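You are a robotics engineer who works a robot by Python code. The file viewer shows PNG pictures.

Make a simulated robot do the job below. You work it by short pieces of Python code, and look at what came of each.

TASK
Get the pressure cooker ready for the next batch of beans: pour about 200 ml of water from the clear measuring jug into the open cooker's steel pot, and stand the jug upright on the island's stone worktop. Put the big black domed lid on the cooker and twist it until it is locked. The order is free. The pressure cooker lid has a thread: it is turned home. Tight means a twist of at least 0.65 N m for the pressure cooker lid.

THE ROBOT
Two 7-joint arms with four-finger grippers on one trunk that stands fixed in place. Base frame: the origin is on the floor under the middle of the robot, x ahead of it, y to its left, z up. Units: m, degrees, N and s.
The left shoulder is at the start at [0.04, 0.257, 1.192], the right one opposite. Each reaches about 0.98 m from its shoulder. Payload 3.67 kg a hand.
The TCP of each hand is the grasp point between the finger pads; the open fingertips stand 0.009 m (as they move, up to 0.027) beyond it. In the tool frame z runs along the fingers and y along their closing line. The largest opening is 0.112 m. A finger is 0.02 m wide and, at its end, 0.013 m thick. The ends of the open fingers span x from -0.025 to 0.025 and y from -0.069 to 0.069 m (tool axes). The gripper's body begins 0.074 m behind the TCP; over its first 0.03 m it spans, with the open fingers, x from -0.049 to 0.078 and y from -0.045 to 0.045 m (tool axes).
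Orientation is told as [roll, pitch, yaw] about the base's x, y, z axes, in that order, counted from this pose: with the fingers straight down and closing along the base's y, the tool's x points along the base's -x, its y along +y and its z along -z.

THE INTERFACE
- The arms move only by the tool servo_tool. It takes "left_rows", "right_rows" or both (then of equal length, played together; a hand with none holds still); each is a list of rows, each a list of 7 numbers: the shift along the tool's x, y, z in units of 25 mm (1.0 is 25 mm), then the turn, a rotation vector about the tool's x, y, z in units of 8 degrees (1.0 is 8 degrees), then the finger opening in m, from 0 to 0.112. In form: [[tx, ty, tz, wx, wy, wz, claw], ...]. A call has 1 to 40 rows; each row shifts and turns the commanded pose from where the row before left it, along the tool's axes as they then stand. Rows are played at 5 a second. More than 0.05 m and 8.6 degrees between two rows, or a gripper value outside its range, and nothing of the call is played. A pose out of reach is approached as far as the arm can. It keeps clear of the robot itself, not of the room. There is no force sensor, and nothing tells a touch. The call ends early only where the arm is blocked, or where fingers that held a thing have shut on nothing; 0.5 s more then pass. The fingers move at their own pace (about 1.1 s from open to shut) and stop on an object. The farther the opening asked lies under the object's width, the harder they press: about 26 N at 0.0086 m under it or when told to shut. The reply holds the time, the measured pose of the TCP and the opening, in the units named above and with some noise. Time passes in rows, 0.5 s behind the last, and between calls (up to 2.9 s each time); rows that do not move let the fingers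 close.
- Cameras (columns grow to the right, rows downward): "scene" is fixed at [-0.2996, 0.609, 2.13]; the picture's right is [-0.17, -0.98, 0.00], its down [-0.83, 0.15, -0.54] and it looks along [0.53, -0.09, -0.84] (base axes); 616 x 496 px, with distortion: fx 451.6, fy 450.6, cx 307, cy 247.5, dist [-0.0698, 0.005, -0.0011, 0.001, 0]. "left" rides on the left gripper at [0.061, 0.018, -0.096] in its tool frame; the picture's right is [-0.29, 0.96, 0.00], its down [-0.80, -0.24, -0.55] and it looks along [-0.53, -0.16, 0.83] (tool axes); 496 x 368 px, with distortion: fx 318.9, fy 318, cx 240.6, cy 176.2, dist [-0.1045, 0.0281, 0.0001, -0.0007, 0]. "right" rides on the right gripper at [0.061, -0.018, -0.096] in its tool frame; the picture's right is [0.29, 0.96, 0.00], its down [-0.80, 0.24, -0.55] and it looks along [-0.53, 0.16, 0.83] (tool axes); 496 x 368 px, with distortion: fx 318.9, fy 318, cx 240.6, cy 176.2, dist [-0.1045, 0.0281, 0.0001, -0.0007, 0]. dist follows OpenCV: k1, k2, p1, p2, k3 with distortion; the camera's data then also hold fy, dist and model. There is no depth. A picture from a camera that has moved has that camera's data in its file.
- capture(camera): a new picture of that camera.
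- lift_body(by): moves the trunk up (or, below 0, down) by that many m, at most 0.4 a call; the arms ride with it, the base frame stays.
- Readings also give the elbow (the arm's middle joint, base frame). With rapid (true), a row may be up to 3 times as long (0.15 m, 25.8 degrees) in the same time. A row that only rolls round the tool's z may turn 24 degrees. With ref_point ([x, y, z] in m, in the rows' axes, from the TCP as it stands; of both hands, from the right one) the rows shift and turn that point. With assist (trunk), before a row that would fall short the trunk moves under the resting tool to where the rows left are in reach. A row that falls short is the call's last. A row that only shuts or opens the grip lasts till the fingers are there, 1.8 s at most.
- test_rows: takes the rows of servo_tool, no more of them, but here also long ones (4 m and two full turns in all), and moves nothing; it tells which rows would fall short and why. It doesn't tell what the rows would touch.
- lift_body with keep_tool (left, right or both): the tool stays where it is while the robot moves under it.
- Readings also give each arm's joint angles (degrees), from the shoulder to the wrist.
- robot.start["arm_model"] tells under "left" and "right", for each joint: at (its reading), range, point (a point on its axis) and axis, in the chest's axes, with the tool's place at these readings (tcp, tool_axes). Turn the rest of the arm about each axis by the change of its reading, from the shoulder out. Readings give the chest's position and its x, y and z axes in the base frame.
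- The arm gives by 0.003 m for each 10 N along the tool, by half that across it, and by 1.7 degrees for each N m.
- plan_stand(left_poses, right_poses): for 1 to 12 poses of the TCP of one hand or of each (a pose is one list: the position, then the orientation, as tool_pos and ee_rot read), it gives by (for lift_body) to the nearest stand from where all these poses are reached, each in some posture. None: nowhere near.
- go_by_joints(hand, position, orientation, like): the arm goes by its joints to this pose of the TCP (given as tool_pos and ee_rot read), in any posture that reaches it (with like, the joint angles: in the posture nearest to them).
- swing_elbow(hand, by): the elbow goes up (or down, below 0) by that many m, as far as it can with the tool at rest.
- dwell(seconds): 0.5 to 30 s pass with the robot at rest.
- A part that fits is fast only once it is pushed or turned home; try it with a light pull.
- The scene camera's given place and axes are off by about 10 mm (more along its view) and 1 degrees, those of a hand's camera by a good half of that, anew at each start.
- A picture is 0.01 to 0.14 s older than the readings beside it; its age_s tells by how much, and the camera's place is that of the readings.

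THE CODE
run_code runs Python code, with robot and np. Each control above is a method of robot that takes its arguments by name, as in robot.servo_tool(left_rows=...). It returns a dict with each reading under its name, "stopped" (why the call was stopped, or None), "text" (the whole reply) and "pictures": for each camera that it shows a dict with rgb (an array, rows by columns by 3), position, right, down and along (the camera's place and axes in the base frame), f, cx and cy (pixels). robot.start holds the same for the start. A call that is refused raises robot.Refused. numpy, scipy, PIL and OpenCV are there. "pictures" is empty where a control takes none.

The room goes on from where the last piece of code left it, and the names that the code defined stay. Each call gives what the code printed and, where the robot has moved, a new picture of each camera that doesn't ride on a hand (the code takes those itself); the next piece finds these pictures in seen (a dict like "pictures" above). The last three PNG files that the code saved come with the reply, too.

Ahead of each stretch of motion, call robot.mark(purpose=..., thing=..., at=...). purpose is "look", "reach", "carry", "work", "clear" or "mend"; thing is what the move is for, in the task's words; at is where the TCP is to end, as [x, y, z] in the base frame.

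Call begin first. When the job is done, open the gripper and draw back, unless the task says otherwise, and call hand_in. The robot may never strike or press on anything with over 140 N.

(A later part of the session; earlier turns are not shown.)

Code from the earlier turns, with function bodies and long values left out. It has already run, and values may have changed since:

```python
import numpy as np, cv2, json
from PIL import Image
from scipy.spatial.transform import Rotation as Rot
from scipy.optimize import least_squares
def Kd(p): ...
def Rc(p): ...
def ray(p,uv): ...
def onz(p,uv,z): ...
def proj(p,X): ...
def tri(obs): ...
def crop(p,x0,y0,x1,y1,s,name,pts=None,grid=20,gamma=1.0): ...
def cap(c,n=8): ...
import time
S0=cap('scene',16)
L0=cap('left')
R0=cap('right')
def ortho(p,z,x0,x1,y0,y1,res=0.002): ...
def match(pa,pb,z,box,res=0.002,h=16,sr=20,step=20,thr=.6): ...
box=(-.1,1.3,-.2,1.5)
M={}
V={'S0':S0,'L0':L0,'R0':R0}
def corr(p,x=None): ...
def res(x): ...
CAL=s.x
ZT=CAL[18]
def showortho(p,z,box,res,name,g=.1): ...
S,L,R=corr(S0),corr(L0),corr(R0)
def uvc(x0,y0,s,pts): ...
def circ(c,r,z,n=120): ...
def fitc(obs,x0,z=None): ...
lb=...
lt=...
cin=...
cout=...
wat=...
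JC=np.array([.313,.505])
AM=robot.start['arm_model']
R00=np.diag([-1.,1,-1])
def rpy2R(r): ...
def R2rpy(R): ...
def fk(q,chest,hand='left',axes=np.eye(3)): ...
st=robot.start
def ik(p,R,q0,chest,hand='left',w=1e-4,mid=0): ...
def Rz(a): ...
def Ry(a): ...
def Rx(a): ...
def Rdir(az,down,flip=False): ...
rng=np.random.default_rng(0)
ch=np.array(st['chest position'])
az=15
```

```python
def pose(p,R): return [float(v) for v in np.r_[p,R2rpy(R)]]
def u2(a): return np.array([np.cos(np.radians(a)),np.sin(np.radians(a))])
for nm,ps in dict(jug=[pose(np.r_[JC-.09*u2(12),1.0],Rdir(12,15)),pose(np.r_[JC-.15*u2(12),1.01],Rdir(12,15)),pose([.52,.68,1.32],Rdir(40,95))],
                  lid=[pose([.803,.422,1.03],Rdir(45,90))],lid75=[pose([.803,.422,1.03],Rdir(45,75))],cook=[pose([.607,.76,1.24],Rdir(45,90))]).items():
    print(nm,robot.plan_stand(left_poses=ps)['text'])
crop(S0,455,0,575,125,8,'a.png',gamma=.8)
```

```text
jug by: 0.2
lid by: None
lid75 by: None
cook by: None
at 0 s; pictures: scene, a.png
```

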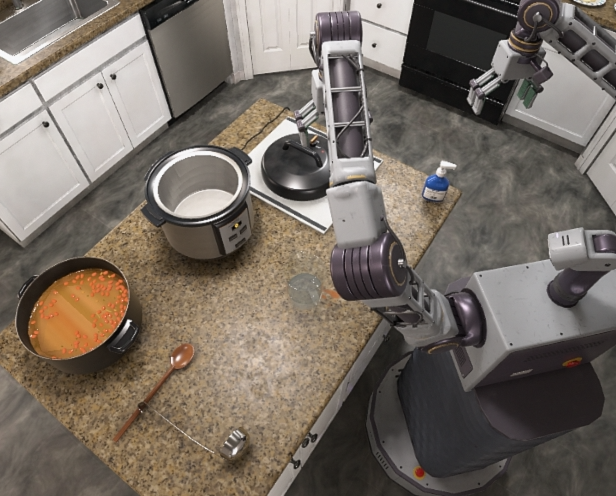

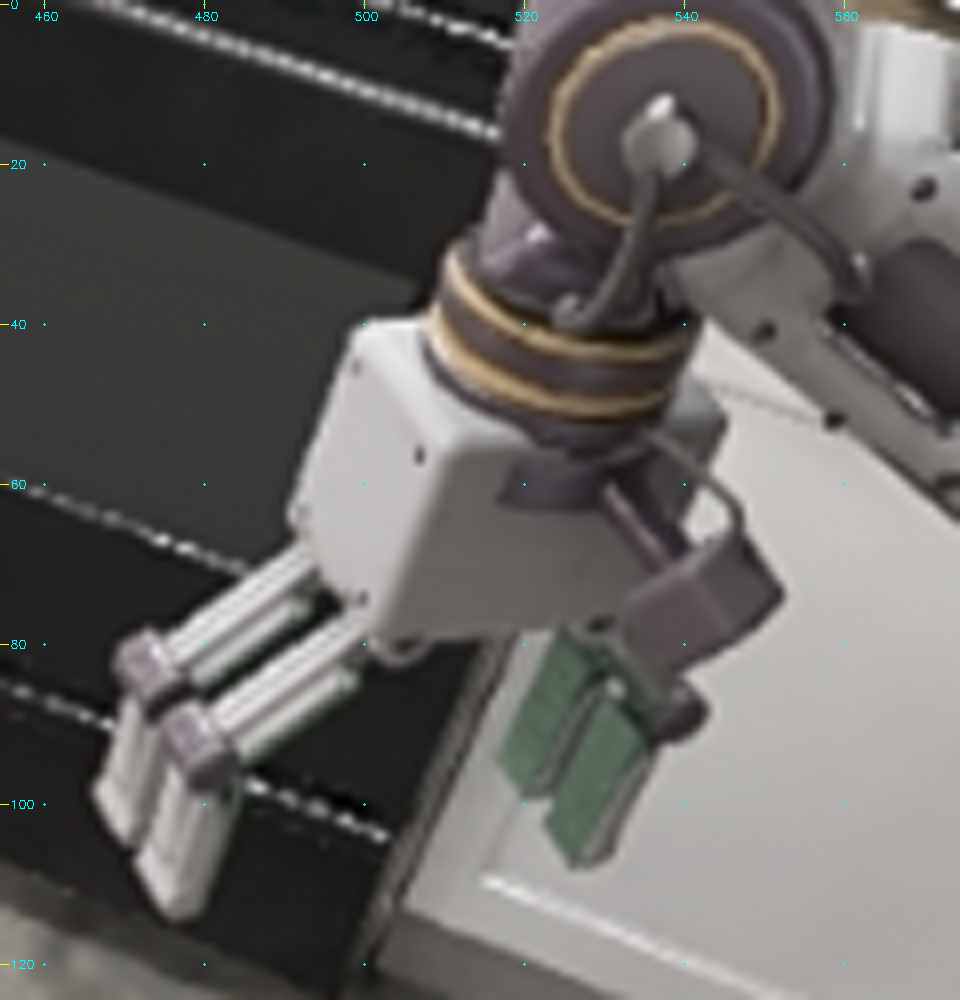

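```python
for nm,p,azs in [('lid',[.803,.422,1.035],(12,45)),('cook',[.607,.76,1.25],(-45,-15,10,42,75,100,130))]:
    for az in azs:
        print(nm,az,[(d,robot.plan_stand(left_poses=[pose(p,Rdir(az,d))])['by']) for d in (85,80,75,70,60,50,40)])
```

```text
lid 12 [(85, None), (80, None), (75, None), (70, 0.0), (60, 0.0), (50, 0.0), (40, 0.0)]
lid 45 [(85, None), (80, None), (75, None), (70, None), (60, 0.0), (50, 0.0), (40, 0.0)]
cook -45 [(85, None), (80, None), (75, None), (70, None), (60, None), (50, None), (40, None)]
cook -15 [(85, None), (80, None), (75, None), (70, None), (60, 0.2), (50, 0.2), (40, 0.2)]
cook 10 [(85, None), (80, None), (75, 0.2), (70, 0.2), (60, 0.2), (50, 0.2), (40, 0.2)]
cook 42 [(85, None), (80, None), (75, 0.2), (70, 0.2), (60, 0.2), (50, 0.2), (40, 0.1)]
cook 75 [(85, None), (80, None), (75, 0.2), (70, 0.2), (60, 0.2), (50, 0.2), (40, 0.2)]
cook 100 [(85, None), (80, None), (75, None), (70, None), (60, 0.2), (50, 0.2), (40, 0.2)]
cook 130 [(85, None), (80, None), (75, None), (70, None), (60, None), (50, None), (40, None)]
at 0 s; pictures: scene
```

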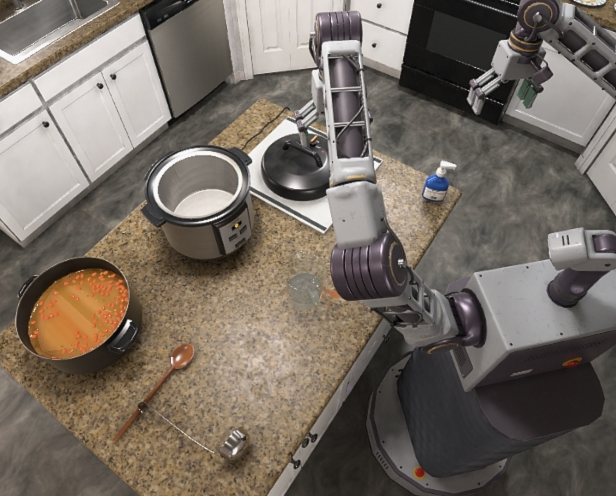

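```python
robot.mark(purpose='reach',thing='clear measuring jug',at=[0.22,0.485,1.0])
r=robot.lift_body(by=0.2,keep_tool='left');print(r['text']);last=r
S1=cap('scene',4);L1=cap('left');R1=cap('right',16)
Image.fromarray(R1['rgb']).resize((992,736),Image.LANCZOS).save('a.png')
u=proj(corr(R1),[.313,.505,.98]).astype(int);print(u)
crop(R1,max(0,u[0]-45),max(0,u[1]-45),min(496,u[0]+45),u[1]+45,10,'b.png');
```

```text
clock: 3.7
left_tool_pos: [0.3997, 0.429, 1.4653]
left_ee_rot: [-0.2, -0.1, 0.1]
left_opening: 0.1117
left_joint angles: [15.7, 133.9, 2.7, 108.6, 136.9, -93.9, 15.1]
left_elbow: [0.0067, 0.5089, 1.637]
right_tool_pos: [0.429, 0.0362, 1.6673]
right_ee_rot: [0.0, -0.1, 0.0]
right_opening: 0.1119
right_joint angles: [151.1, 4.1, -105.7, 56.2, -32.4, 115.1, -123.1]
right_elbow: [0.2188, -0.2499, 1.6948]
trunk travel left (down, up): [-0.513, 0.001]
chest position: [0.0054, 0.0022, 1.3905]
chest axes: [[1.0, 0.0, -0.0032], [0.0, 1.0, -0.0019], [0.0032, 0.0019, 1.0]]
[447  23]
at 4 s; pictures: scene, a.png, b.png
```

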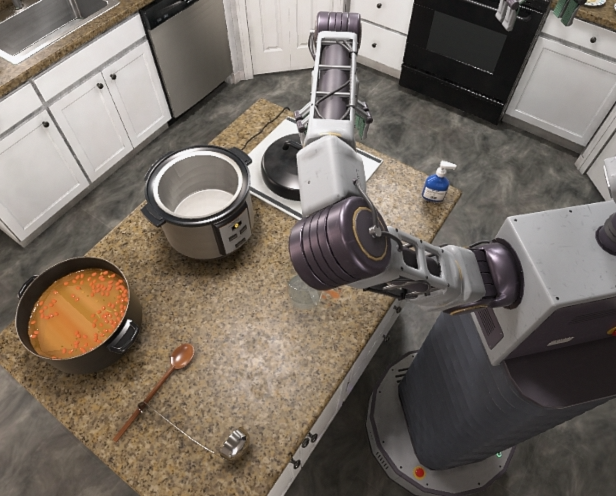

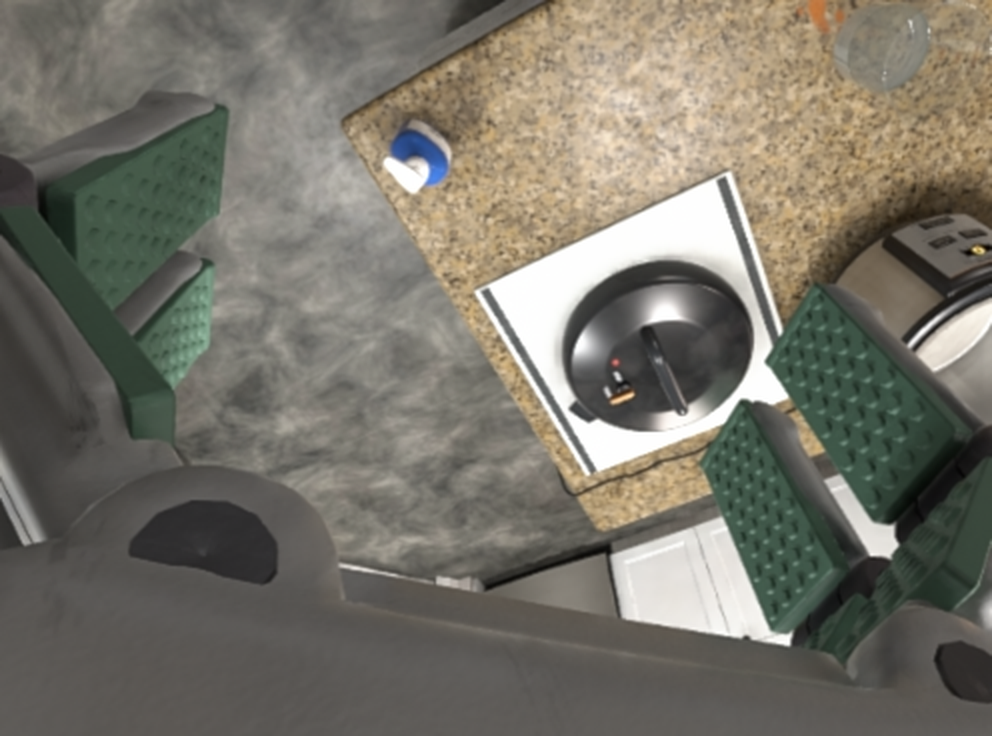

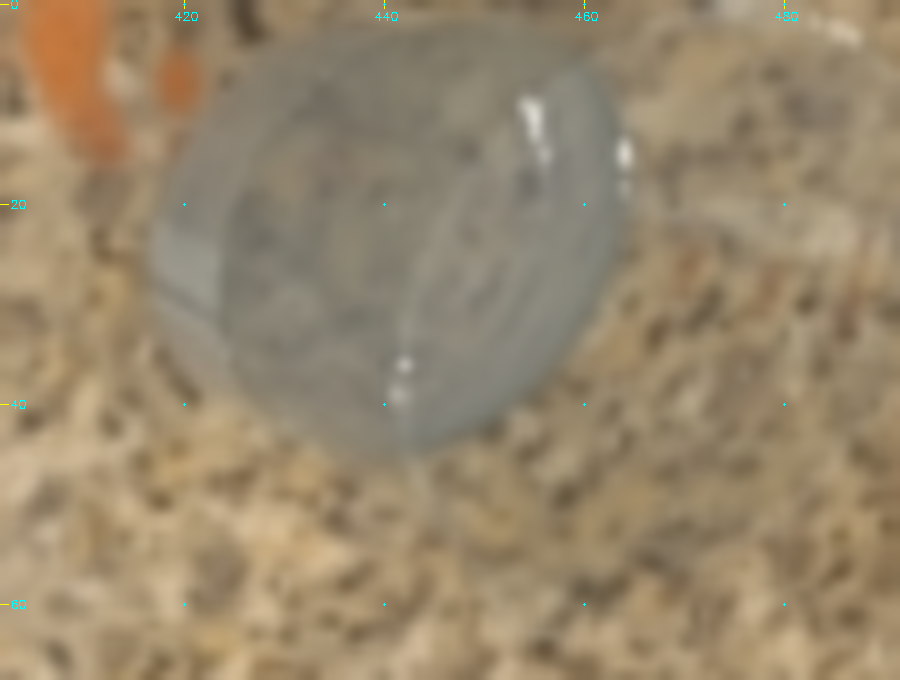

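```python
from scipy.interpolate import CubicSpline, PchipInterpolator
from scipy.spatial.transform import RotationSpline, Slerp
ch=np.array(last['chest position']);qn=np.array(last['left_joint angles'])
def cur(r=None):
    r=r or last
    return np.array(r['left_tool_pos']),rpy2R(r['left_ee_rot'])
def desc(R):
    z=R[:,2];az=np.degrees(np.arctan2(z[1],z[0]));dn=np.degrees(np.arcsin(-z[2]))
    return np.round([az,dn,Rot.from_matrix(Rdir(az,dn).T@R).as_rotvec(degrees=True)[2]],1)
for th in (10,15,20):
  qB,e=ik(np.r_[JC-.16*u2(12),1.02],Rdir(12,th),[-1,103,-91,134,111,82,-29],ch,mid=.002);print(th,qB,e)
qB,e=ik(np.r_[JC-.16*u2(12),1.02],Rdir(12,15),[-1,103,-91,134,111,82,-29],ch,mid=.002)
for t in np.linspace(0,1,11):
    q=qn+(qB-qn)*t;p,R_,pts=fk(q,ch);print(q.round(),p.round(3),desc(R_),pts[5].round(2),pts[3].round(2))
```

```text
10 [ -8.8941  96.8426 -97.1874 128.5983  96.3834 100.6194 -28.451 ] 1.4835273180253064e-05
15 [ -7.2907 100.2092 -98.7382 131.573   98.2889  95.6935 -27.8472] 1.576892720858566e-05
20 [ -6.4911 103.7252 -99.2216 134.4403 100.3119  90.4712 -27.2631] 1.8332407320887925e-05
[ 16. 134.   3. 109. 137. -94.  15.] [0.396 0.426 1.47 ] [ 9.6 89.2  9.7] [0.39 0.43 1.69] [0.01 0.51 1.64]
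[ 13. 131.  -7. 111. 133. -75.  11.] [0.45  0.455 1.382] [-28.2  80.1 -28.4] [0.42 0.47 1.6 ] [0.02 0.53 1.62]
[ 11. 127. -18. 113. 129. -56.   7.] [0.484 0.481 1.295] [-24.3  71.4 -24.7] [0.42 0.51 1.5 ] [0.03 0.54 1.6 ]
[  9. 124. -28. 115. 125. -37.   2.] [0.497 0.501 1.21 ] [-20.2  63.3 -20.5] [0.4  0.54 1.41] [0.04 0.56 1.58]
[  7. 120. -38. 118. 121. -18.  -2.] [0.489 0.513 1.133] [-16.5  55.6 -16.6] [0.37 0.55 1.32] [0.05 0.57 1.56]
[  4. 117. -48. 120. 118.   1.  -6.] [0.462 0.517 1.069] [-13.   48.1 -13.1] [0.32 0.55 1.23] [0.05 0.58 1.53]
[  2. 114. -58. 122. 114.  20. -11.] [0.419 0.513 1.02 ] [ -9.5  40.8 -10. ] [0.25 0.54 1.17] [0.05 0.59 1.51]
[ -0. 110. -68. 125. 110.  39. -15.] [0.364 0.503 0.991] [-5.5 33.8 -7.2] [0.18 0.52 1.11] [0.05 0.6  1.49]
[ -3. 107. -78. 127. 106.  58. -19.] [0.3   0.491 0.981] [-0.9 27.  -4.7] [0.1  0.49 1.08] [0.05 0.6  1.46]
[ -5. 104. -89. 129. 102.  77. -24.] [0.23  0.48  0.992] [ 4.9 20.6 -2.4] [0.02 0.46 1.07] [0.05 0.61 1.44]
[ -7. 100. -99. 132.  98.  96. -28.] [0.158 0.472 1.021] [12.  14.8  0.1] [-0.05  0.43  1.08] [0.04 0.61 1.42]
at 4 s; pictures: none, as the robot has not moved
```

```python
def path(ws,vmax=.035,wmax=6.5,n=None,ease=(1,1)):
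    ps=np.array([w[0] for w in ws],float);Rs=Rot.from_matrix([w[1] for w in ws])
    d=np.maximum(np.linalg.norm(np.diff(ps,axis=0),axis=1)/vmax,np.degrees((Rs[:-1].inv()*Rs[1:]).magnitude())/wmax)
    s=np.r_[0,np.cumsum(np.maximum(d,1e-3))]
    fp=CubicSpline(s,ps,bc_type='natural');fr=RotationSpline(s,Rs) if len(ws)>2 else Slerp(s,Rs)
    if n is None: n=int(np.ceil(s[-1]+1.2*sum(ease)))
    k=np.arange(n);v=np.ones(n)
    if ease[0]: v=np.minimum(v,(k+1)/3.5)
    if ease[1]: v=np.minimum(v,(n-k)/3.5)
    t=np.clip(np.cumsum(v)/v.sum()*s[-1],0,s[-1])
    return [(fp(x),fr(x).as_matrix()) for x in t]
def torows(start,poses,op):
    p,R=start;rows=[];op=np.broadcast_to(op,(len(poses),))
    for (p2,R2),o in zip(poses,op):
        rows.append([float(v) for v in np.r_[R.T@(p2-p)/.025,Rot.from_matrix(R.T@R2).as_rotvec(degrees=True)/8,o]]);p,R=p2,R2
    return rows
def sim(poses,q=None,every=3):
    q=np.array(last['left_joint angles']) if q is None else q;ch=np.array(last['chest position'])
    for i,(p,R_) in enumerate(poses):
        q,e=ik(p,R_,q,ch,w=3e-3,mid=.001)
        if i%every==0 or i==len(poses)-1:
            pts=fk(q,ch)[2];print(i,p.round(3),desc(R_),q.round(),'%.4f'%e,'wr',pts[5].round(2),'el',pts[3].round(2))
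    return q
c0=cur()
W1=(np.array([.19,.585,1.085]),Rdir(-25,45))
W2=(np.r_[JC-.16*u2(12),1.02],Rdir(12,18))
p1=path([c0,(np.array([.30,.53,1.28]),Rdir(-15,68)),W1]);p2=path([W1,W2])
q=sim(p1+p2,every=2)
print(robot.test_rows(left_rows=torows(c0,p1+p2,.112))['text'])
```

```text
0 [0.396 0.434 1.458] [-17.2  88.9 -16.6] [ 17. 132.   1. 110. 135. -93.  15.] 0.0000 wr [0.39 0.43 1.68] el [0.   0.52 1.63]
2 [0.375 0.457 1.419] [-9.8 84.3 -6. ] [ 31. 126. -11. 117. 128. -90.  12.] 0.0000 wr [0.35 0.46 1.64] el [-0.04  0.54  1.58]
4 [0.346 0.489 1.365] [-10.8  77.9  -2.3] [ 49. 129. -33. 126. 123. -80.   1.] 0.0000 wr [0.3  0.5  1.58] el [-0.1   0.54  1.55]
6 [0.316 0.517 1.309] [-13.4  71.4  -0.4] [ 61. 135. -53. 132. 119. -70. -11.] 0.0000 wr [0.25 0.53 1.52] el [-0.15  0.52  1.52]
8 [0.285 0.54  1.253] [-16.6  64.8   0.1] [ 71. 142. -72. 135. 116. -61. -25.] 0.0000 wr [0.19 0.57 1.45] el [-0.2   0.5   1.48]
10 [0.252 0.559 1.195] [-19.9  57.9  -0.2] [ 84. 147. -90. 133. 112. -59. -40.] 0.0028 wr [0.15 0.6  1.38] el [-0.23  0.48  1.42]
12 [0.219 0.574 1.136] [-22.8  50.9  -0.4] [ 50. 147. -95. 129. 160. -33. -92.] 0.0007 wr [0.09 0.63 1.31] el [-0.17  0.47  1.57]
14 [0.195 0.583 1.093] [-24.7  46.   -0.1] [  62.  145. -108.  123.  157.  -37. -100.] 0.0000 wr [0.06 0.65 1.25] el [-0.2   0.48  1.51]
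16 [0.189 0.581 1.082] [-23.3  44.    0.4] [  67.  147. -112.  123.  155.  -37. -101.] 0.0000 wr [0.04 0.64 1.24] el [-0.22  0.47  1.49]
18 [0.182 0.559 1.07 ] [-15.3  38.8   2. ] [  68.  147. -118.  126.  164.  -30. -110.] 0.0163 wr [0.03 0.61 1.21] el [-0.22  0.47  1.48]
20 [0.173 0.528 1.052] [-5.1 31.5  2.6] [  75.  147. -126.  129.  164.  -20. -110.] 0.0585 wr [0.04 0.57 1.17] el [-0.23  0.47  1.44]
22 [0.164 0.498 1.035] [ 4.2 24.1  1.7] [  80.  147. -133.  134.  164.   -6. -109.] 0.1034 wr [0.05 0.52 1.15] el [-0.24  0.47  1.42]
24 [0.158 0.476 1.022] [10.7 19.   0.3] [  52.  120. -147.  134.   85.   68.  -27.] 0.0001 wr [-0.05  0.44  1.1 ] el [-0.1   0.57  1.47]
25 [0.156 0.472 1.02 ] [12. 18. -0.] [  50.  115. -147.  133.   89.   74.  -29.] 0.0000 wr [-0.05  0.43  1.09] el [-0.08  0.58  1.46]
left hand would fall short: row 11, 12, 13, 14, 15, 16, 17, 18, 19, 20, 21, 22, 23, 24, 25, 26 (row 11: joint 2 at its end (1 is at the shoulder); short by 0.007 m and 1.0 degrees; another posture of the arm reaches the last pose; with assist the robot looks for a place from which the rows are in reach)
at 4 s; pictures: scene
```

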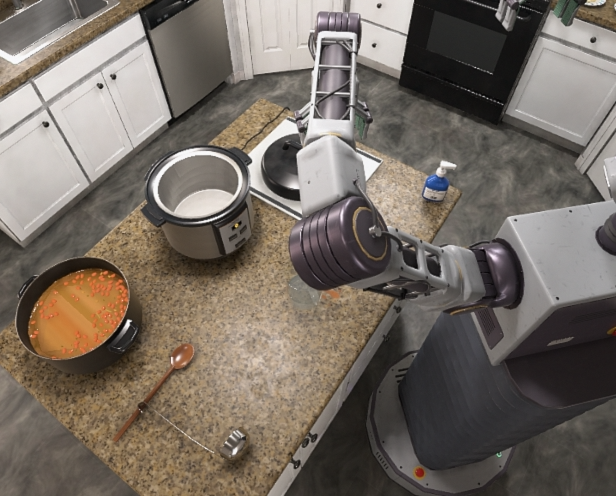

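```python
CC=np.array([.607,.760])
def jugpose(lip,az,tilt,th=15):
    Rj=Rz(az)@Ry(tilt)
    return (np.array(lip)+Rj@np.array([-.16,0,-.055]),Rj@Rdir(0,th))
G=(np.r_[JC-.09*u2(12),1.0],Rdir(12,15))
for W in [W1,(np.array([.19,.56,1.10]),Rdir(-15,42)),(np.array([.18,.58,1.09]),Rdir(-15,40))]:
    q1,e=ik(*W,[-5,125,-75,128,100,25,-40],ch,w=1e-3);print(q1.round(),e)
    for t in np.linspace(0.2,1,5):
        q=qn+(q1-qn)*t;p,R_,pts=fk(q,ch);print('  ',q.round(),p.round(3),desc(R_),pts[5].round(2),pts[3].round(2))
q=sim(path([W,W2,G]),q1,every=4)
lip=np.r_[CC-.035*u2(35),1.19]
print('carry');q=sim(path([G,(G[0]+[.06,.05,.12],Rdir(18,15)),jugpose(np.r_[CC-.08*u2(35),1.32],35,0)]),q)
print('pour');q=sim(path([jugpose(np.r_[CC-.08*u2(35),1.32],35,0),jugpose(lip+[0,0,.06],35,45),jugpose(lip,35,80)]),q)
```

```text
[-18. 137. -82. 122.  67.  62.  10.] 8.085720533945857e-06
   [  9. 135. -14. 111. 123. -63.  14.] [0.473 0.522 1.333] [27.8 75.9 22.9] [0.43 0.5  1.55] [0.03 0.51 1.64]
   [  2. 135. -31. 114. 109. -32.  13.] [0.477 0.608 1.212] [28.6 64.  27.8] [0.39 0.56 1.41] [0.06 0.52 1.63]
   [ -5. 136. -48. 117.  95.  -0.  12.] [0.421 0.65  1.12 ] [17.8 56.6 27.4] [0.3  0.61 1.31] [0.08 0.52 1.63]
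   [-12. 136. -65. 119.  81.  31.  11.] [0.318 0.638 1.072] [-2.6 52.3 17.8] [0.18 0.64 1.25] [0.1  0.52 1.62]
   [-18. 137. -82. 122.  67.  62.  10.] [0.191 0.585 1.087] [-24.8  44.9   0.2] [0.05 0.65 1.24] [0.12 0.52 1.61]
[-11. 140. -87. 131.  74.  59.   7.] 7.638415290465742e-06
   [ 10. 135. -15. 113. 124. -63.  14.] [0.462 0.513 1.33 ] [25.8 77.4 21.3] [0.42 0.49 1.55] [0.03 0.51 1.64]
   [  5. 136. -33. 117. 112. -33.  12.] [0.456 0.59  1.208] [25.9 66.6 24.3] [0.38 0.55 1.41] [0.05 0.51 1.64]
   [ -1. 137. -51. 122.  99.  -2.  10.] [0.395 0.625 1.12 ] [15.8 58.8 21.8] [0.28 0.59 1.31] [0.06 0.51 1.63]
   [ -6. 139. -69. 126.  86.  29.   9.] [0.298 0.611 1.08 ] [-0.5 51.9 12.6] [0.16 0.61 1.25] [0.08 0.51 1.63]
   [-11. 140. -87. 131.  74.  59.   7.] [0.191 0.56  1.102] [-14.9  41.8   0.2] [0.03 0.6  1.25] [0.09 0.51 1.63]
[-12. 135. -89. 126.  73.  63.   7.] 7.486107527569377e-06
   [ 10. 134. -16. 112. 124. -63.  14.] [0.467 0.519 1.329] [22.  76.7 16.7] [0.42 0.5  1.54] [0.03 0.51 1.63]
   [  5. 135. -34. 116. 111. -31.  12.] [0.464 0.602 1.205] [23.7 65.2 20.9] [0.38 0.56 1.41] [0.05 0.52 1.63]
   [ -1. 135. -52. 119.  98.   0.  10.] [0.402 0.642 1.114] [15.1 56.6 19.9] [0.28 0.61 1.3 ] [0.06 0.52 1.62]
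   [ -6. 135. -71. 123.  86.  32.   9.] [0.298 0.63  1.07 ] [-0.3 49.6 12.2] [0.15 0.63 1.24] [0.08 0.53 1.62]
   [-12. 135. -89. 126.  73.  63.   7.] [0.181 0.58  1.092] [-14.9  39.8   0.2] [0.02 0.62 1.23] [0.09 0.53 1.62]
0 [0.175 0.571 1.086] [-13.3  38.8   0.3] [-10. 134. -91. 127.  74.  63.   4.] 0.0000 wr [0.01 0.61 1.23] el [0.08 0.53 1.61]
4 [0.138 0.486 1.039] [ 7.  23.2  0.9] [  -3.  111. -106.  135.   93.   85.  -23.] 0.0000 wr [-0.06  0.46  1.13] el [0.04 0.6  1.49]
8 [0.214 0.483 1.003] [12.  15.4 -0. ] [  3. 100. -99. 130. 104.  86. -28.] 0.0000 wr [0.01 0.44 1.06] el [0.03 0.61 1.42]
9 [0.225 0.486 1.   ] [12. 15. -0.] [  4. 100. -98. 129. 105.  85. -28.] 0.0000 wr [0.02 0.44 1.06] el [0.04 0.61 1.42]
carry
0 [0.229 0.49  1.008] [12.4 15.   0. ] [  4. 102. -97. 130. 105.  84. -28.] 0.0000 wr [0.02 0.44 1.07] el [0.03 0.61 1.43]
3 [0.262 0.518 1.079] [15.5 15.  -0. ] [  7. 116. -93. 139. 111.  78. -24.] 0.0000 wr [0.06 0.46 1.14] el [0.03 0.59 1.52]
6 [0.311 0.556 1.158] [21.4 15.   0. ] [ 12. 131. -84. 144. 124.  67. -20.] 0.0050 wr [0.11 0.48 1.21] el [0.   0.54 1.59]
9 [0.373 0.598 1.227] [30. 15. -0.] [ 16. 139. -68. 144. 149.  55. -25.] 0.0013 wr [0.19 0.49 1.29] el [-0.02  0.51  1.63]
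12 [0.41  0.622 1.265] [35. 15.  0.] [  8. 144. -54. 140. 164.  53. -23.] 0.0002 wr [0.24 0.5  1.32] el [0.02 0.48 1.66]
pour
0 [0.412 0.623 1.268] [35.  16.8  0. ] [  6. 147. -53. 140. 164.  50. -20.] 0.0028 wr [0.24 0.5  1.33] el [0.03 0.47 1.67]
3 [0.424 0.632 1.292] [35.  32.5 -0. ] [ 15. 147. -55. 132. 164.  23. -22.] 0.0449 wr [0.25 0.56 1.38] el [-0.01  0.47  1.67]
6 [0.444 0.646 1.317] [35.  51.8 -0. ] [ 24. 139. -40. 120.  98. -36.  49.] 0.0000 wr [0.33 0.57 1.49] el [-0.04  0.5   1.63]
9 [0.47  0.664 1.331] [35.  71.1 -0. ] [ 16. 125. -24.  98. 113. -65.  32.] 0.0000 wr [0.41 0.62 1.54] el [0.02 0.55 1.58]
12 [0.501 0.686 1.337] [35.  89.5  0. ] [-15. 123.   0.  71. 125. -85.  19.] 0.0000 wr [0.5  0.68 1.56] el [0.12 0.55 1.57]
14 [0.511 0.693 1.338] [-145.   85.  180.] [-26. 125.   7.  61. 129. -92.  15.] 0.0000 wr [0.53 0.7  1.56] el [0.16 0.54 1.56]
at 4 s; pictures: none, as the robot has not moved
```

```python
def T(ws,start=None,op=.112,**k):
    start=start or cur()
    ps=path([start]+ws,**k)
    return robot.test_rows(left_rows=torows(start,ps,op))
A_=lambda x,y,z,a,d:(np.array([x,y,z]),Rdir(a,d))
cands={
'a':[A_(.36,.56,1.30,25,62),A_(.26,.60,1.15,20,40),A_(.16,.57,1.05,0,30),W2,G],
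'b':[A_(.36,.56,1.30,15,62),A_(.26,.60,1.15,10,42),A_(.16,.57,1.05,0,30),W2,G],
'c':[A_(.33,.56,1.30,10,62),A_(.23,.60,1.15,0,45),A_(.16,.58,1.06,-10,35),W2,G],
'd':[A_(.33,.56,1.30,25,62),A_(.23,.60,1.15,20,42),A_(.155,.54,1.04,12,25),W2,G],
}
for k,ws in cands.items():
    r=T(ws);print(k,r['text']);
print(r)
q=sim(path([c0]+cands['b']),every=2)
```

```text
a left hand would fall short: row 11, 12, 13, 14, 15, 16, 17, 18, 19, 20 (row 11: joint 2, 4 at its end (1 is at the shoulder); short by 0.012 m and 2.0 degrees; another posture of the arm reaches the last pose; with assist the robot looks for a place from which the rows are in reach)
b left hand would fall short: row 12, 13, 14, 15, 16, 17, 18, 19, 20 (row 12: joint 2 at its end (1 is at the shoulder); short by 0.037 m and 4.0 degrees; another posture of the arm reaches the last pose; with assist the robot looks for a place from which the rows are in reach)
c left hand would fall short: row 11, 12, 13, 14, 15, 16, 17, 18, 19, 20 (row 11: joint 2 at its end (1 is at the shoulder); short by 0.028 m and 3.0 degrees; another posture of the arm reaches the last pose; with assist the robot looks for a place from which the rows are in reach)
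d left hand would fall short: row 11, 12, 13, 14, 15, 16, 17, 18, 19, 20 (row 11: joint 2, 4 at its end (1 is at the shoulder); short by 0.019 m and 2.0 degrees; another posture of the arm reaches the last pose; with assist the robot looks for a place from which the rows are in reach)
{'stopped': None, 'text': 'left hand would fall short: row 11, 12, 13, 14, 15, 16, 17, 18, 19, 20 (row 11: joint 2, 4 at its end (1 is at the shoulder); short by 0.019 m and 2.0 degrees; another posture of the arm reaches the last pose; with assist the robot looks for a place from which the rows are in reach)', 'left hand would fall short': 'row 11, 12, 13, 14, 15, 16, 17, 18, 19, 20 (row 11: joint 2, 4 at its end (1 is at the shoulder); short by 0.019 m and 2.0 degrees; another posture of the arm reaches the last pose; with assist the robot looks for a place from which the rows are in reach)', 'pictures': {}}
0 [0.399 0.436 1.458] [-0.4 88.6 -1.2] [ 17. 132.   1. 109. 135. -93.  16.] 0.0000 wr [0.39 0.44 1.68] el [0.   0.52 1.63]
2 [0.393 0.472 1.419] [ 8.4 82.   3.8] [ 28. 127. -11. 116. 126. -87.  19.] 0.0000 wr [0.36 0.47 1.64] el [-0.03  0.54  1.59]
4 [0.382 0.518 1.366] [11.9 72.8  1.8] [ 43. 129. -31. 123. 117. -73.  20.] 0.0000 wr [0.32 0.5  1.58] el [-0.08  0.54  1.56]
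6 [0.364 0.554 1.311] [14.6 63.7  0.2] [ 53. 135. -50. 131. 108. -58.  21.] 0.0000 wr [0.27 0.53 1.51] el [-0.13  0.52  1.55]
8 [0.337 0.578 1.254] [15.9 55.  -0.1] [ 60. 141. -68. 137.  95. -42.  21.] 0.0000 wr [0.21 0.54 1.44] el [-0.17  0.5   1.53]
10 [0.298 0.592 1.197] [14.4 47.2  0. ] [ 69. 147. -88. 140.  84. -28.  14.] 0.0002 wr [0.15 0.56 1.36] el [-0.22  0.47  1.49]
12 [0.25  0.602 1.139] [ 8.5 41.  -0.1] [ 37. 147. -95. 137.  74.  16.  19.] 0.0001 wr [0.09 0.58 1.29] el [-0.13  0.48  1.61]
14 [0.197 0.601 1.085] [ 0.8 35.8 -0.4] [  35.  139. -109.  129.   65.   35.   14.] 0.0000 wr [0.02 0.6  1.22] el [-0.11  0.51  1.59]
16 [0.156 0.561 1.046] [ 0.8 28.9  0.1] [  41.  133. -126.  127.   68.   48.   -1.] 0.0000 wr [-0.04  0.56  1.15] el [-0.12  0.53  1.55]
18 [0.147 0.486 1.025] [10.  20.1  0.2] [  53.  125. -147.  133.   81.   63.  -24.] 0.0000 wr [-0.06  0.45  1.1 ] el [-0.12  0.55  1.48]
20 [0.192 0.473 1.009] [12.4 16.  -0.1] [  50.  109. -144.  132.   95.   76.  -31.] 0.0000 wr [-0.01  0.43  1.07] el [-0.05  0.6   1.43]
22 [0.225 0.486 1.   ] [12. 15. -0.] [  51.  107. -140.  129.   98.   74.  -30.] 0.0000 wr [0.02 0.44 1.06] el [-0.04  0.6   1.42]
at 4 s; pictures: scene
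```

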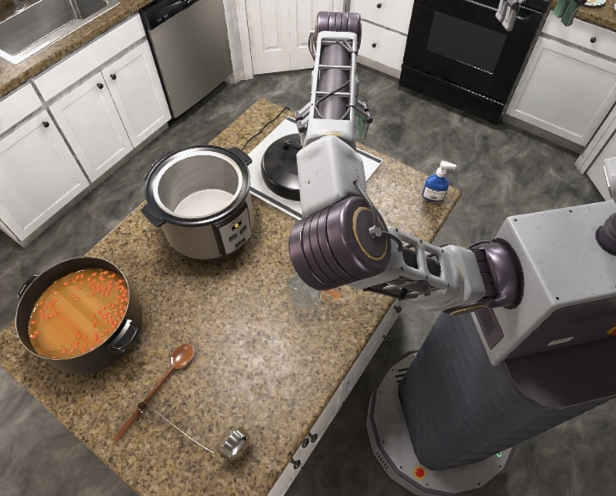

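```python
HP=np.array([[x,y,z] for x in(-.025,.025) for y in(-.07,0,.07) for z in(.012,-.04)]+[[x,y,z] for x in(-.05,.095) for y in(-.05,.05) for z in(-.074,-.14)])
def clear(poses):
    m=[9,9,9]
    for p,R_ in poses:
        X=p+HP@R_.T
        for i,(c,r,zt) in enumerate([(JC-.015*u2(12),.075,1.06),(CC,.19,1.15)]):
            m[i]=min(m[i],np.hypot(np.maximum(0,np.linalg.norm(X[:,:2]-c,axis=1)-r),np.maximum(0,X[:,2]-zt)).min())
        m[2]=min(m[2],X[:,2].min()-ZT)
    return np.round(m,3)
t=time.time();good=[];n=0
while time.time()-t<100:
    a=[rng.uniform(.28,.5),rng.uniform(.4,.75),rng.uniform(1.25,1.35),rng.uniform(-35,40),rng.uniform(40,75)]
    b=[rng.uniform(.15,.27),rng.uniform(.55,.75),rng.uniform(1.05,1.16),rng.uniform(-35,25),rng.uniform(15,45)]
    ws=[A_(*a),A_(*b),W2]
    ps=path([c0]+ws)
    if len(ps)>36 or clear(ps).min()<.025: continue
    r=robot.test_rows(left_rows=torows(c0,ps+path([W2,G],n=3),.112));n+=1
    if 'short' not in r['text']:
        good.append((len(ps),a,b));print(len(ps),np.round(a,2),np.round(b,2),clear(ps),r['text'][:80])
print(n,len(good))
```

```text
27 [ 0.49  0.42  1.33  0.66 44.55] [  0.19   0.63   1.08 -17.34  27.6 ] [0.041 0.066 0.038] every row is in reach
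29 [ 0.45  0.52  1.31 25.98 44.86] [  0.16   0.64   1.08 -34.78  30.51] [0.051 0.096 0.038] every row is in reach
26 [ 0.46  0.6   1.27 37.74 50.37] [ 0.24  0.69  1.15 10.9  26.63] [0.034 0.072 0.038] every row is in reach
28 [ 0.47  0.51  1.26 33.12 60.19] [ 0.16  0.71  1.09 22.12 44.54] [0.043 0.058 0.038] every row is in reach
30 [ 0.37  0.72  1.26 38.78 43.39] [  0.24   0.69   1.13 -20.32  37.44] [0.029 0.078 0.038] every row is in reach
26 [ 0.43  0.54  1.27 35.86 52.97] [ 0.16  0.66  1.07 13.05 35.72] [0.041 0.098 0.038] every row is in reach
24 [ 0.46  0.49  1.31 16.39 50.35] [ 0.16  0.58  1.07 -6.35 25.31] [0.039 0.097 0.038] every row is in reach
26 [ 0.41  0.48  1.29 25.51 70.45] [ 0.19  0.71  1.06 -3.27 19.15] [0.039 0.09  0.038] every row is in reach
29 [ 0.49  0.64  1.29 37.1  43.51] [  0.2    0.61   1.16 -29.69  30.83] [0.047 0.068 0.038] every row is in reach
26 [ 0.45  0.5   1.29 34.24 53.62] [  0.21   0.58   1.12 -21.43  19.94] [0.041 0.107 0.038] every row is in reach
26 [ 0.46  0.46  1.35 15.99 52.32] [  0.18   0.64   1.07 -16.04  20.75] [0.048 0.094 0.038] every row is in reach
28 [ 0.45  0.51  1.33 14.79 43.14] [  0.23   0.71   1.16 -14.66  16.08] [0.039 0.089 0.038] every row is in reach
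28 [ 0.4   0.65  1.28 26.39 42.2 ] [  0.23   0.72   1.07 -25.41  15.01] [0.037 0.08  0.038] every row is in reach
28 [  0.46   0.42   1.28 -18.46  48.55] [ 0.19  0.67  1.11 24.   41.93] [0.026 0.082 0.038] every row is in reach
29 [ 0.46  0.45  1.28 25.55 62.63] [ 0.17  0.73  1.11  3.91 32.27] [0.044 0.078 0.038] every row is in reach
29 [ 0.5   0.45  1.3  12.45 45.9 ] [  0.15   0.6    1.09 -29.71  25.4 ] [0.051 0.085 0.038] every row is in reach
29 [ 0.46  0.69  1.32 38.29 54.2 ] [ 0.2   0.73  1.09 23.18 42.1 ] [0.03  0.053 0.038] every row is in reach
27 [ 0.49  0.63  1.28 39.86 50.22] [  0.18   0.62   1.1  -21.86  16.56] [0.049 0.047 0.038] every row is in reach
370 18
at 4 s; pictures: scene
```

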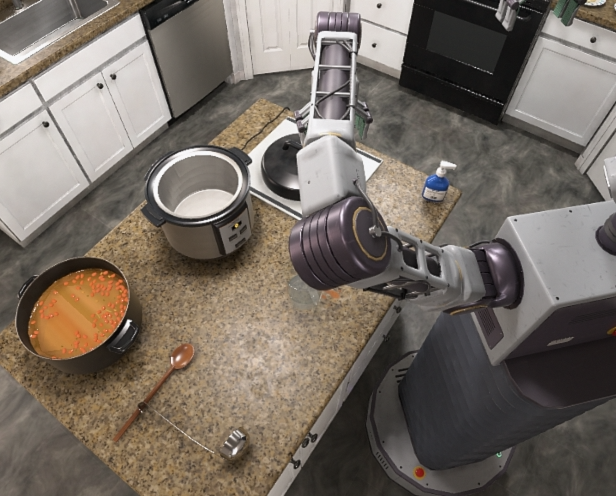

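```python
def short(r): return r['text'][:170]
def chain(az,th=15):
    lip=np.r_[CC-.035*u2(az),1.19]
    return [(G[0]+[.01,0,.04],G[1]),(np.array([.38,.46,1.12]),Rdir((az+12)/2-5,th)),jugpose(np.r_[CC-.14*u2(az),1.29],az,5),jugpose(lip+[0,0,.07],az,45),jugpose(lip,az,82)]
for a,b in [([.46,.49,1.31,16,50],[.16,.58,1.07,-6,25]),([.46,.50,1.30,20,50],[.165,.60,1.06,-15,32]),([.45,.52,1.29,28,52],[.165,.60,1.06,-15,32]),([.45,.54,1.28,35,52],[.165,.62,1.06,-10,32]),([.47,.46,1.31,5,46],[.165,.61,1.06,-15,32])]:
    ps=path([c0,A_(*a),A_(*b),W2])+[G]
    print(a,b,len(ps),clear(ps[:-1]),short(robot.test_rows(left_rows=torows(c0,ps,.112))))
    for sg in (1,-1):
        print('  roll',sg,short(robot.test_rows(left_rows=torows(c0,ps,.112)+[[0,0,0,0,0,sg*2.5,.112]]*10)))
    for az in (45,60,75):
        print('  az',az,short(robot.test_rows(left_rows=torows(c0,ps+chain(az),.112))))
```

```text
[0.46, 0.49, 1.31, 16, 50] [0.16, 0.58, 1.07, -6, 25] 25 [0.045 0.101 0.038] every row is in reach
  roll 1 left hand would fall short: row 33, 34, 35 (row 33: joint 7 at its end (1 is at the shoulder); short by 0.0 m and 16.0 degrees; another posture of the arm reaches the las
  roll -1 every row is in reach
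  az 45 left hand would fall short: row 27, 28, 29, 30 (row 27: joint 4 at its end (1 is at the shoulder); short by 0.069 m and 5.0 degrees; another posture of the arm reaches th
  az 60 left hand would fall short: row 27, 28, 29, 30 (row 27: joint 4 at its end (1 is at the shoulder); short by 0.082 m and 10.0 degrees; another posture of the arm reaches t
  az 75 left hand would fall short: row 27, 28, 29, 30 (row 27: joint 4 at its end (1 is at the shoulder); short by 0.092 m and 14.0 degrees; another posture of the arm reaches t
[0.46, 0.5, 1.3, 20, 50] [0.165, 0.6, 1.06, -15, 32] 27 [0.035 0.082 0.038] every row is in reach
  roll 1 left hand would fall short: row 35, 36, 37 (row 35: joint 7 at its end (1 is at the shoulder); short by 0.0 m and 16.0 degrees; another posture of the arm reaches the las
  roll -1 every row is in reach
  az 45 left hand would fall short: row 29, 30, 31, 32 (row 29: joint 4 at its end (1 is at the shoulder); short by 0.071 m and 5.0 degrees; another posture of the arm reaches th
  az 60 left hand would fall short: row 29, 30, 31, 32 (row 29: joint 4 at its end (1 is at the shoulder); short by 0.085 m and 10.0 degrees; another posture of the arm reaches t
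  az 75 left hand would fall short: row 29, 30, 31, 32 (row 29: joint 4 at its end (1 is at the shoulder); short by 0.095 m and 15.0 degrees; another posture of the arm reaches t
[0.45, 0.52, 1.29, 28, 52] [0.165, 0.6, 1.06, -15, 32] 26 [0.032 0.086 0.038] every row is in reach
  roll 1 left hand would fall short: row 34, 35, 36 (row 34: joint 7 at its end (1 is at the shoulder); short by 0.0 m and 16.0 degrees; another posture of the arm reaches the las
  roll -1 every row is in reach
  az 45 left hand would fall short: row 28, 29, 30, 31 (row 28: joint 4 at its end (1 is at the shoulder); short by 0.072 m and 5.0 degrees; another posture of the arm reaches th
  az 60 left hand would fall short: row 28, 29, 30, 31 (row 28: joint 4 at its end (1 is at the shoulder); short by 0.085 m and 10.0 degrees; another posture of the arm reaches t
  az 75 left hand would fall short: row 28, 29, 30, 31 (row 28: joint 4 at its end (1 is at the shoulder); short by 0.094 m and 15.0 degrees; another posture of the arm reaches t
[0.45, 0.54, 1.28, 35, 52] [0.165, 0.62, 1.06, -10, 32] 27 [0.039 0.083 0.038] every row is in reach
  roll 1 left hand would fall short: row 35, 36, 37 (row 35: joint 7 at its end (1 is at the shoulder); short by 0.0 m and 16.0 degrees; another posture of the arm reaches the las
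  roll -1 every row is in reach
  az 45 left hand would fall short: row 29, 30, 31, 32 (row 29: joint 4 at its end (1 is at the shoulder); short by 0.071 m and 5.0 degrees; another posture of the arm reaches th
  az 60 left hand would fall short: row 29, 30, 31, 32 (row 29: joint 4 at its end (1 is at the shoulder); short by 0.085 m and 10.0 degrees; another posture of the arm reaches t
  az 75 left hand would fall short: row 29, 30, 31, 32 (row 29: joint 4 at its end (1 is at the shoulder); short by 0.095 m and 15.0 degrees; another posture of the arm reaches t
[0.47, 0.46, 1.31, 5, 46] [0.165, 0.61, 1.06, -15, 32] 27 [0.039 0.082 0.038] every row is in reach
  roll 1 left hand would fall short: row 35, 36, 37 (row 35: joint 1, 7 at its end (1 is at the shoulder); short by 0.001 m and 10.0 degrees; another posture of the arm reaches th
  roll -1 every row is in reach
  az 45 left hand would fall short: row 29, 30, 31, 32 (row 29: joint 4 at its end (1 is at the shoulder); short by 0.071 m and 5.0 degrees; another posture of the arm reaches th
  az 60 left hand would fall short: row 29, 30, 31, 32 (row 29: joint 4 at its end (1 is at the shoulder); short by 0.085 m and 10.0 degrees; another posture of the arm reaches t
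  az 75 left hand would fall short: row 29, 30, 31, 32 (row 29: joint 4 at its end (1 is at the shoulder); short by 0.095 m and 15.0 degrees; another posture of the arm reaches t
at 4 s; pictures: scene
```

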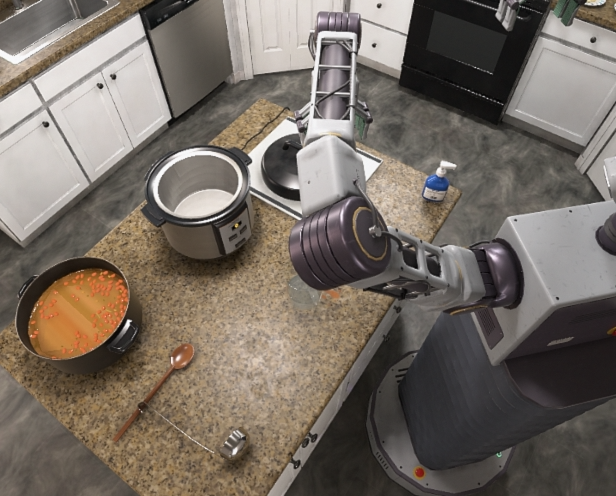

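```python
VA,VB=A_(.46,.50,1.30,20,50),A_(.165,.61,1.06,-15,32)
app=path([c0,VA,VB,W2])+[G]
print(len(app),clear(app[:-1]),short(robot.test_rows(left_rows=torows(c0,app,.112))))
for az in (0,10,20,30,45,60):
  for mid in [(.42,.52,1.10,12),(.50,.47,1.10,12),(.36,.60,1.14,0),(.55,.47,1.12,30)]:
    lip=np.r_[CC-.035*u2(az),1.19]
    chn=[(G[0]+[.01,0,.03],G[1]),A_(*mid,15),jugpose(np.r_[CC-.10*u2(az),1.31],az,3),jugpose(lip+[0,0,.07],az,45),jugpose(lip,az,82)]
    r=robot.test_rows(left_rows=torows(c0,app+chn+chn[-2::-1]+[G],.112))['text']
    print(az,mid,r[r.find('('):][:90] if 'short' in r else r)
```

```text
27 [0.039 0.08  0.038] every row is in reach
0 (0.42, 0.52, 1.1, 12) every row is in reach
0 (0.5, 0.47, 1.1, 12) every row is in reach
0 (0.36, 0.6, 1.14, 0) every row is in reach
0 (0.55, 0.47, 1.12, 30) (row 29: joint 5 at its end (1 is at the shoulder); short by 0.008 m and 0.0 degrees; anot
10 (0.42, 0.52, 1.1, 12) every row is in reach
10 (0.5, 0.47, 1.1, 12) every row is in reach
10 (0.36, 0.6, 1.14, 0) every row is in reach
10 (0.55, 0.47, 1.12, 30) (row 29: joint 5 at its end (1 is at the shoulder); short by 0.008 m and 0.0 degrees; anot
20 (0.42, 0.52, 1.1, 12) every row is in reach
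20 (0.5, 0.47, 1.1, 12) every row is in reach
20 (0.36, 0.6, 1.14, 0) every row is in reach
20 (0.55, 0.47, 1.12, 30) (row 29: joint 5 at its end (1 is at the shoulder); short by 0.008 m and 0.0 degrees; anot
30 (0.42, 0.52, 1.1, 12) (row 31: joint 2, 5 at its end (1 is at the shoulder); short by 0.088 m and 36.0 degrees; 
30 (0.5, 0.47, 1.1, 12) (row 31: joint 2, 5 at its end (1 is at the shoulder); short by 0.088 m and 36.0 degrees; 
30 (0.36, 0.6, 1.14, 0) (row 31: joint 2, 5 at its end (1 is at the shoulder); short by 0.088 m and 36.0 degrees; 
30 (0.55, 0.47, 1.12, 30) (row 29: joint 5 at its end (1 is at the shoulder); short by 0.008 m and 0.0 degrees; anot
45 (0.42, 0.52, 1.1, 12) (row 30: joint 4, 5 at its end (1 is at the shoulder); short by 0.072 m and 14.0 degrees; 
45 (0.5, 0.47, 1.1, 12) (row 30: joint 5 at its end (1 is at the shoulder); short by 0.105 m and 17.0 degrees; ano
45 (0.36, 0.6, 1.14, 0) (row 30: joint 4, 5 at its end (1 is at the shoulder); short by 0.04 m and 13.0 degrees; a
45 (0.55, 0.47, 1.12, 30) (row 29: joint 5 at its end (1 is at the shoulder); short by 0.008 m and 0.0 degrees; anot
60 (0.42, 0.52, 1.1, 12) (row 30: joint 5 at its end (1 is at the shoulder); short by 0.1 m and 28.0 degrees; anoth
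60 (0.5, 0.47, 1.1, 12) (row 30: joint 5 at its end (1 is at the shoulder); short by 0.118 m and 32.0 degrees; ano
60 (0.36, 0.6, 1.14, 0) (row 30: joint 4, 5 at its end (1 is at the shoulder); short by 0.087 m and 29.0 degrees; 
60 (0.55, 0.47, 1.12, 30) (row 29: joint 5 at its end (1 is at the shoulder); short by 0.008 m and 0.0 degrees; anot
at 4 s; pictures: scene
```

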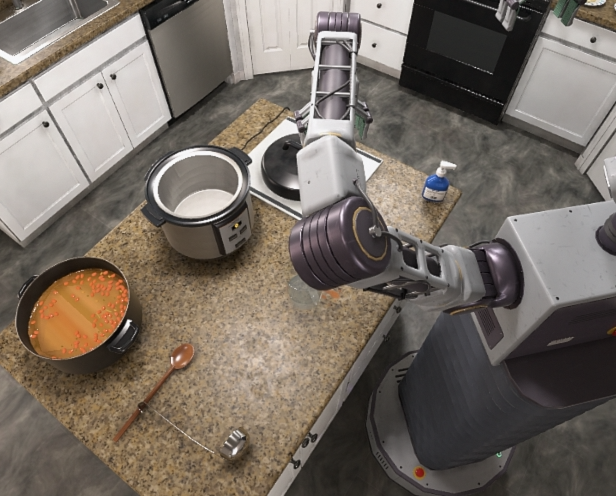

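```python
LOG=[]
def go(poses,op,start=None,test=True,extra=None,show=True):
    global last,CMD
    start=start or cur()
    rows=torows(start,poses,op)+(extra or [])
    if test:
        r=robot.test_rows(left_rows=rows)
        if 'short' in r['text']: raise Exception(r['text'])
    r=robot.servo_tool(left_rows=rows);last=r;CMD=poses[-1];LOG.append({k:v for k,v in r.items() if k!='pictures'})
    p,R_=cur()
    if show: print('t',r['clock'],'stop',r['stopped'],'pos',p,desc(R_),'open',r['left_opening'],'err',(p-CMD[0]),Rot.from_matrix(R_@CMD[1].T).as_rotvec(degrees=True).round(2),'q',r['left_joint angles'],'chest',r['chest position'])
    if r['stopped'] or 'short' in r['text']: print(r['text'])
    return r
def big(p,name,s=2,gamma=1.0,pts=None): crop(p,0,0,p['rgb'].shape[1],p['rgb'].shape[0],s,name,grid=50,gamma=gamma,pts=pts)
c0=cur()
pa=path([c0,VA,A_(.30,.61,1.165,3,40),VB]);pb=path([VB,W2])
r=robot.test_rows(left_rows=torows(c0,pa+pb+[G],.112));print(len(pa),len(pb),clear(pa+pb),r['text'])
assert 'short' not in r['text'] and clear(pa).min()>.03
robot.mark(purpose='reach',thing='clear measuring jug',at=[0.225,0.486,1.0])
go(pa,.112)
L2=cap('left',16);S2=cap('scene',4);big(L2,'a.png')
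```

```text
21 8 [0.034 0.092 0.038] every row is in reach
t 8.9 stop None pos [0.1657 0.6095 1.0618] [-15.   31.9   0. ] open 0.1117 err [ 0.0007 -0.0005  0.0018] [-0.03 -0.1  -0.  ] q [47.6, 135.9, -118.8, 116.0, 33.2, 45.5, 28.4] chest [0.0016, 0.004, 1.3908]
at 9 s; pictures: scene, a.png
```

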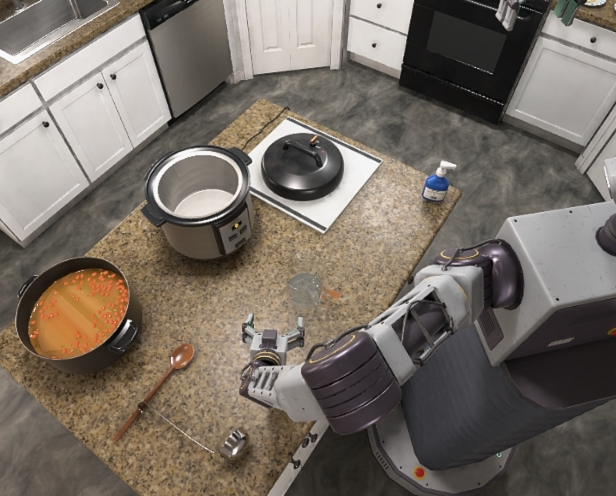

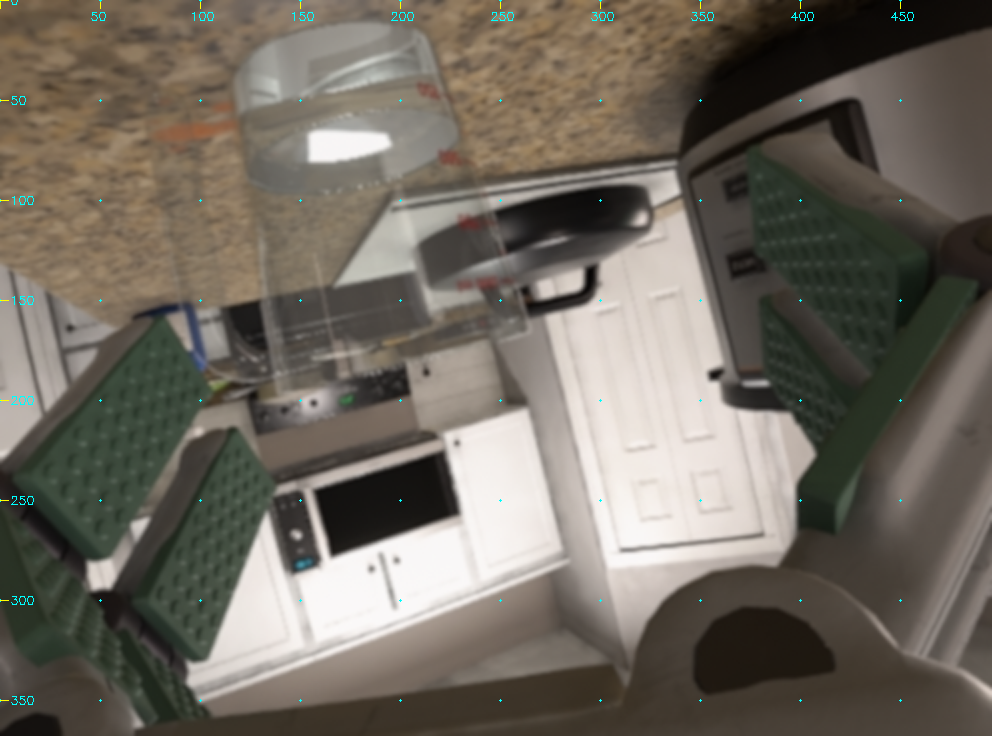

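```python
L2=cap('left',40)
V.update(S2=S2,L1=L1,R1=R1,L2=L2)
M['S2','R1']=match(corr(S2),corr(R1),ZT,box,sr=6);M['S2','L0']=match(corr(S2),corr(L0),ZT,box,sr=6);M['S2','R0']=match(corr(S2),corr(R0),ZT,box,sr=6)
M['R0','R1']=match(corr(R0),corr(R1),ZT,box,sr=6)
M['S2','L2']=match(corr(S2),corr(L2),ZT,(.1,.65,.2,.85),sr=14,h=12,step=10,thr=.55)
M['R1','L2']=match(corr(R1),corr(L2),ZT,(.1,.65,.2,.85),sr=14,h=12,step=10,thr=.55)
print({k:len(v) for k,v in M.items()})
s=least_squares(res,CAL,loss='soft_l1',x_scale=.01)
CAL=s.x;print(CAL,np.median(np.abs(s.fun[18:]))*.3,np.sqrt(np.diag(np.linalg.inv(s.jac.T@s.jac))));ZT=CAL[18]
def sample(p,W,key='avg'):
    sh=W.shape[:-1];C=(W-p['position'])@Rc(p)
    zc=np.maximum(C[...,2],1e-3);a=C[...,0]/zc;b=C[...,1]/zc;r2=a*a+b*b
    k1,k2,p1,p2,k3=p['dist'];g=1+k1*r2+k2*r2*r2
    u=p['f']*(a*g+2*p1*a*b+p2*(r2+2*a*a))+p['cx'];v=p['fy']*(b*g+p1*(r2+2*b*b)+2*p2*a*b)+p['cy']
    u[(r2>1.6)|(C[...,2]<.02)]=-100
    return cv2.remap(p[key].astype(np.float32),u.astype(np.float32),v.astype(np.float32),cv2.INTER_CUBIC)
def plane(p,o,eu,ev,ur,vr,res,name,g=.01,enh=0,gamma=.8,pts=None):
    us=np.arange(ur[0],ur[1],res);vs=np.arange(vr[1],vr[0],-res)
    o,eu,ev=map(np.array,(o,eu,ev))
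    im=sample(p,o+us[None,:,None]*eu+vs[:,None,None]*ev)
    if enh:
        im=np.log(np.maximum(im,0)+10);im=im-.8*cv2.GaussianBlur(im.mean(2),(0,0),.012/res)[...,None];im=128+enh*100*(im-np.median(im))
    else: im=255*(np.clip(im,0,255)/255)**gamma
    im=np.clip(im,0,255).astype(np.uint8).copy()
    f=lambda u,v:(int(round((u-ur[0])/res)),int(round((vr[1]-v)/res)))
    for u in np.arange(np.ceil(ur[0]/g)*g,ur[1],g):
        cv2.putText(im,'%d'%round(u*1000),(f(u,0)[0]-10,12),0,.35,(0,255,255),1)
        for v in np.arange(np.ceil(vr[0]/g)*g,vr[1],g):
            cv2.circle(im,f(u,v),1,(0,255,255),-1);cv2.putText(im,'%d'%round(v*1000),(0,f(0,v)[1]+4),0,.35,(0,255,255),1)
    if pts is not None:
        n=np.cross(eu,ev);c=p['position']
        for X in pts:
            Y=c+(X-c)*((o-c)@n/((X-c)@n))-o;cv2.circle(im,f(Y@eu,Y@ev),1,(255,0,0),-1)
    if name: Image.fromarray(im).save(name)
    return im
L=corr(L2);d=JC-L['position'][:2];azv=np.degrees(np.arctan2(d[1],d[0]));print(L['position'],azv,np.hypot(*d))
plane(L,np.r_[JC,ZT],np.r_[u2(azv-90),0],[0,0,1],(-.08,.11),(-.04,.17),.0002,'a.png')
plane(L,np.r_[JC,ZT],np.r_[u2(azv-90),0],[0,0,1],(-.08,.11),(-.04,.17),.0002,'b.png',enh=2.5);
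```

```text
{('S0', 'L0'): 20, ('S0', 'R0'): 30, ('L0', 'R0'): 64, ('S2', 'R1'): 70, ('S2', 'L0'): 56, ('S2', 'R0'): 59, ('R0', 'R1'): 68, ('S2', 'L2'): 159, ('R1', 'L2'): 102}
[-0.0082  0.0096 -0.0184  0.0145  0.0106  0.0102 -0.0011 -0.0036 -0.0147
  0.0028 -0.0057 -0.0025 -0.0112  0.0094 -0.0158  0.0155 -0.0073 -0.0031
  0.9073] 0.14395998536326715 [0.0037 0.0009 0.0024 0.0005 0.0008 0.0004 0.0035 0.0003 0.0015 0.0004
 0.0005 0.0003 0.0034 0.0018 0.0009 0.0004 0.0006 0.0005 0.0009]
[0.0463 0.6637 1.0575] -30.748709276239918 0.3103402841966019
at 9 s; pictures: a.png, b.png
```

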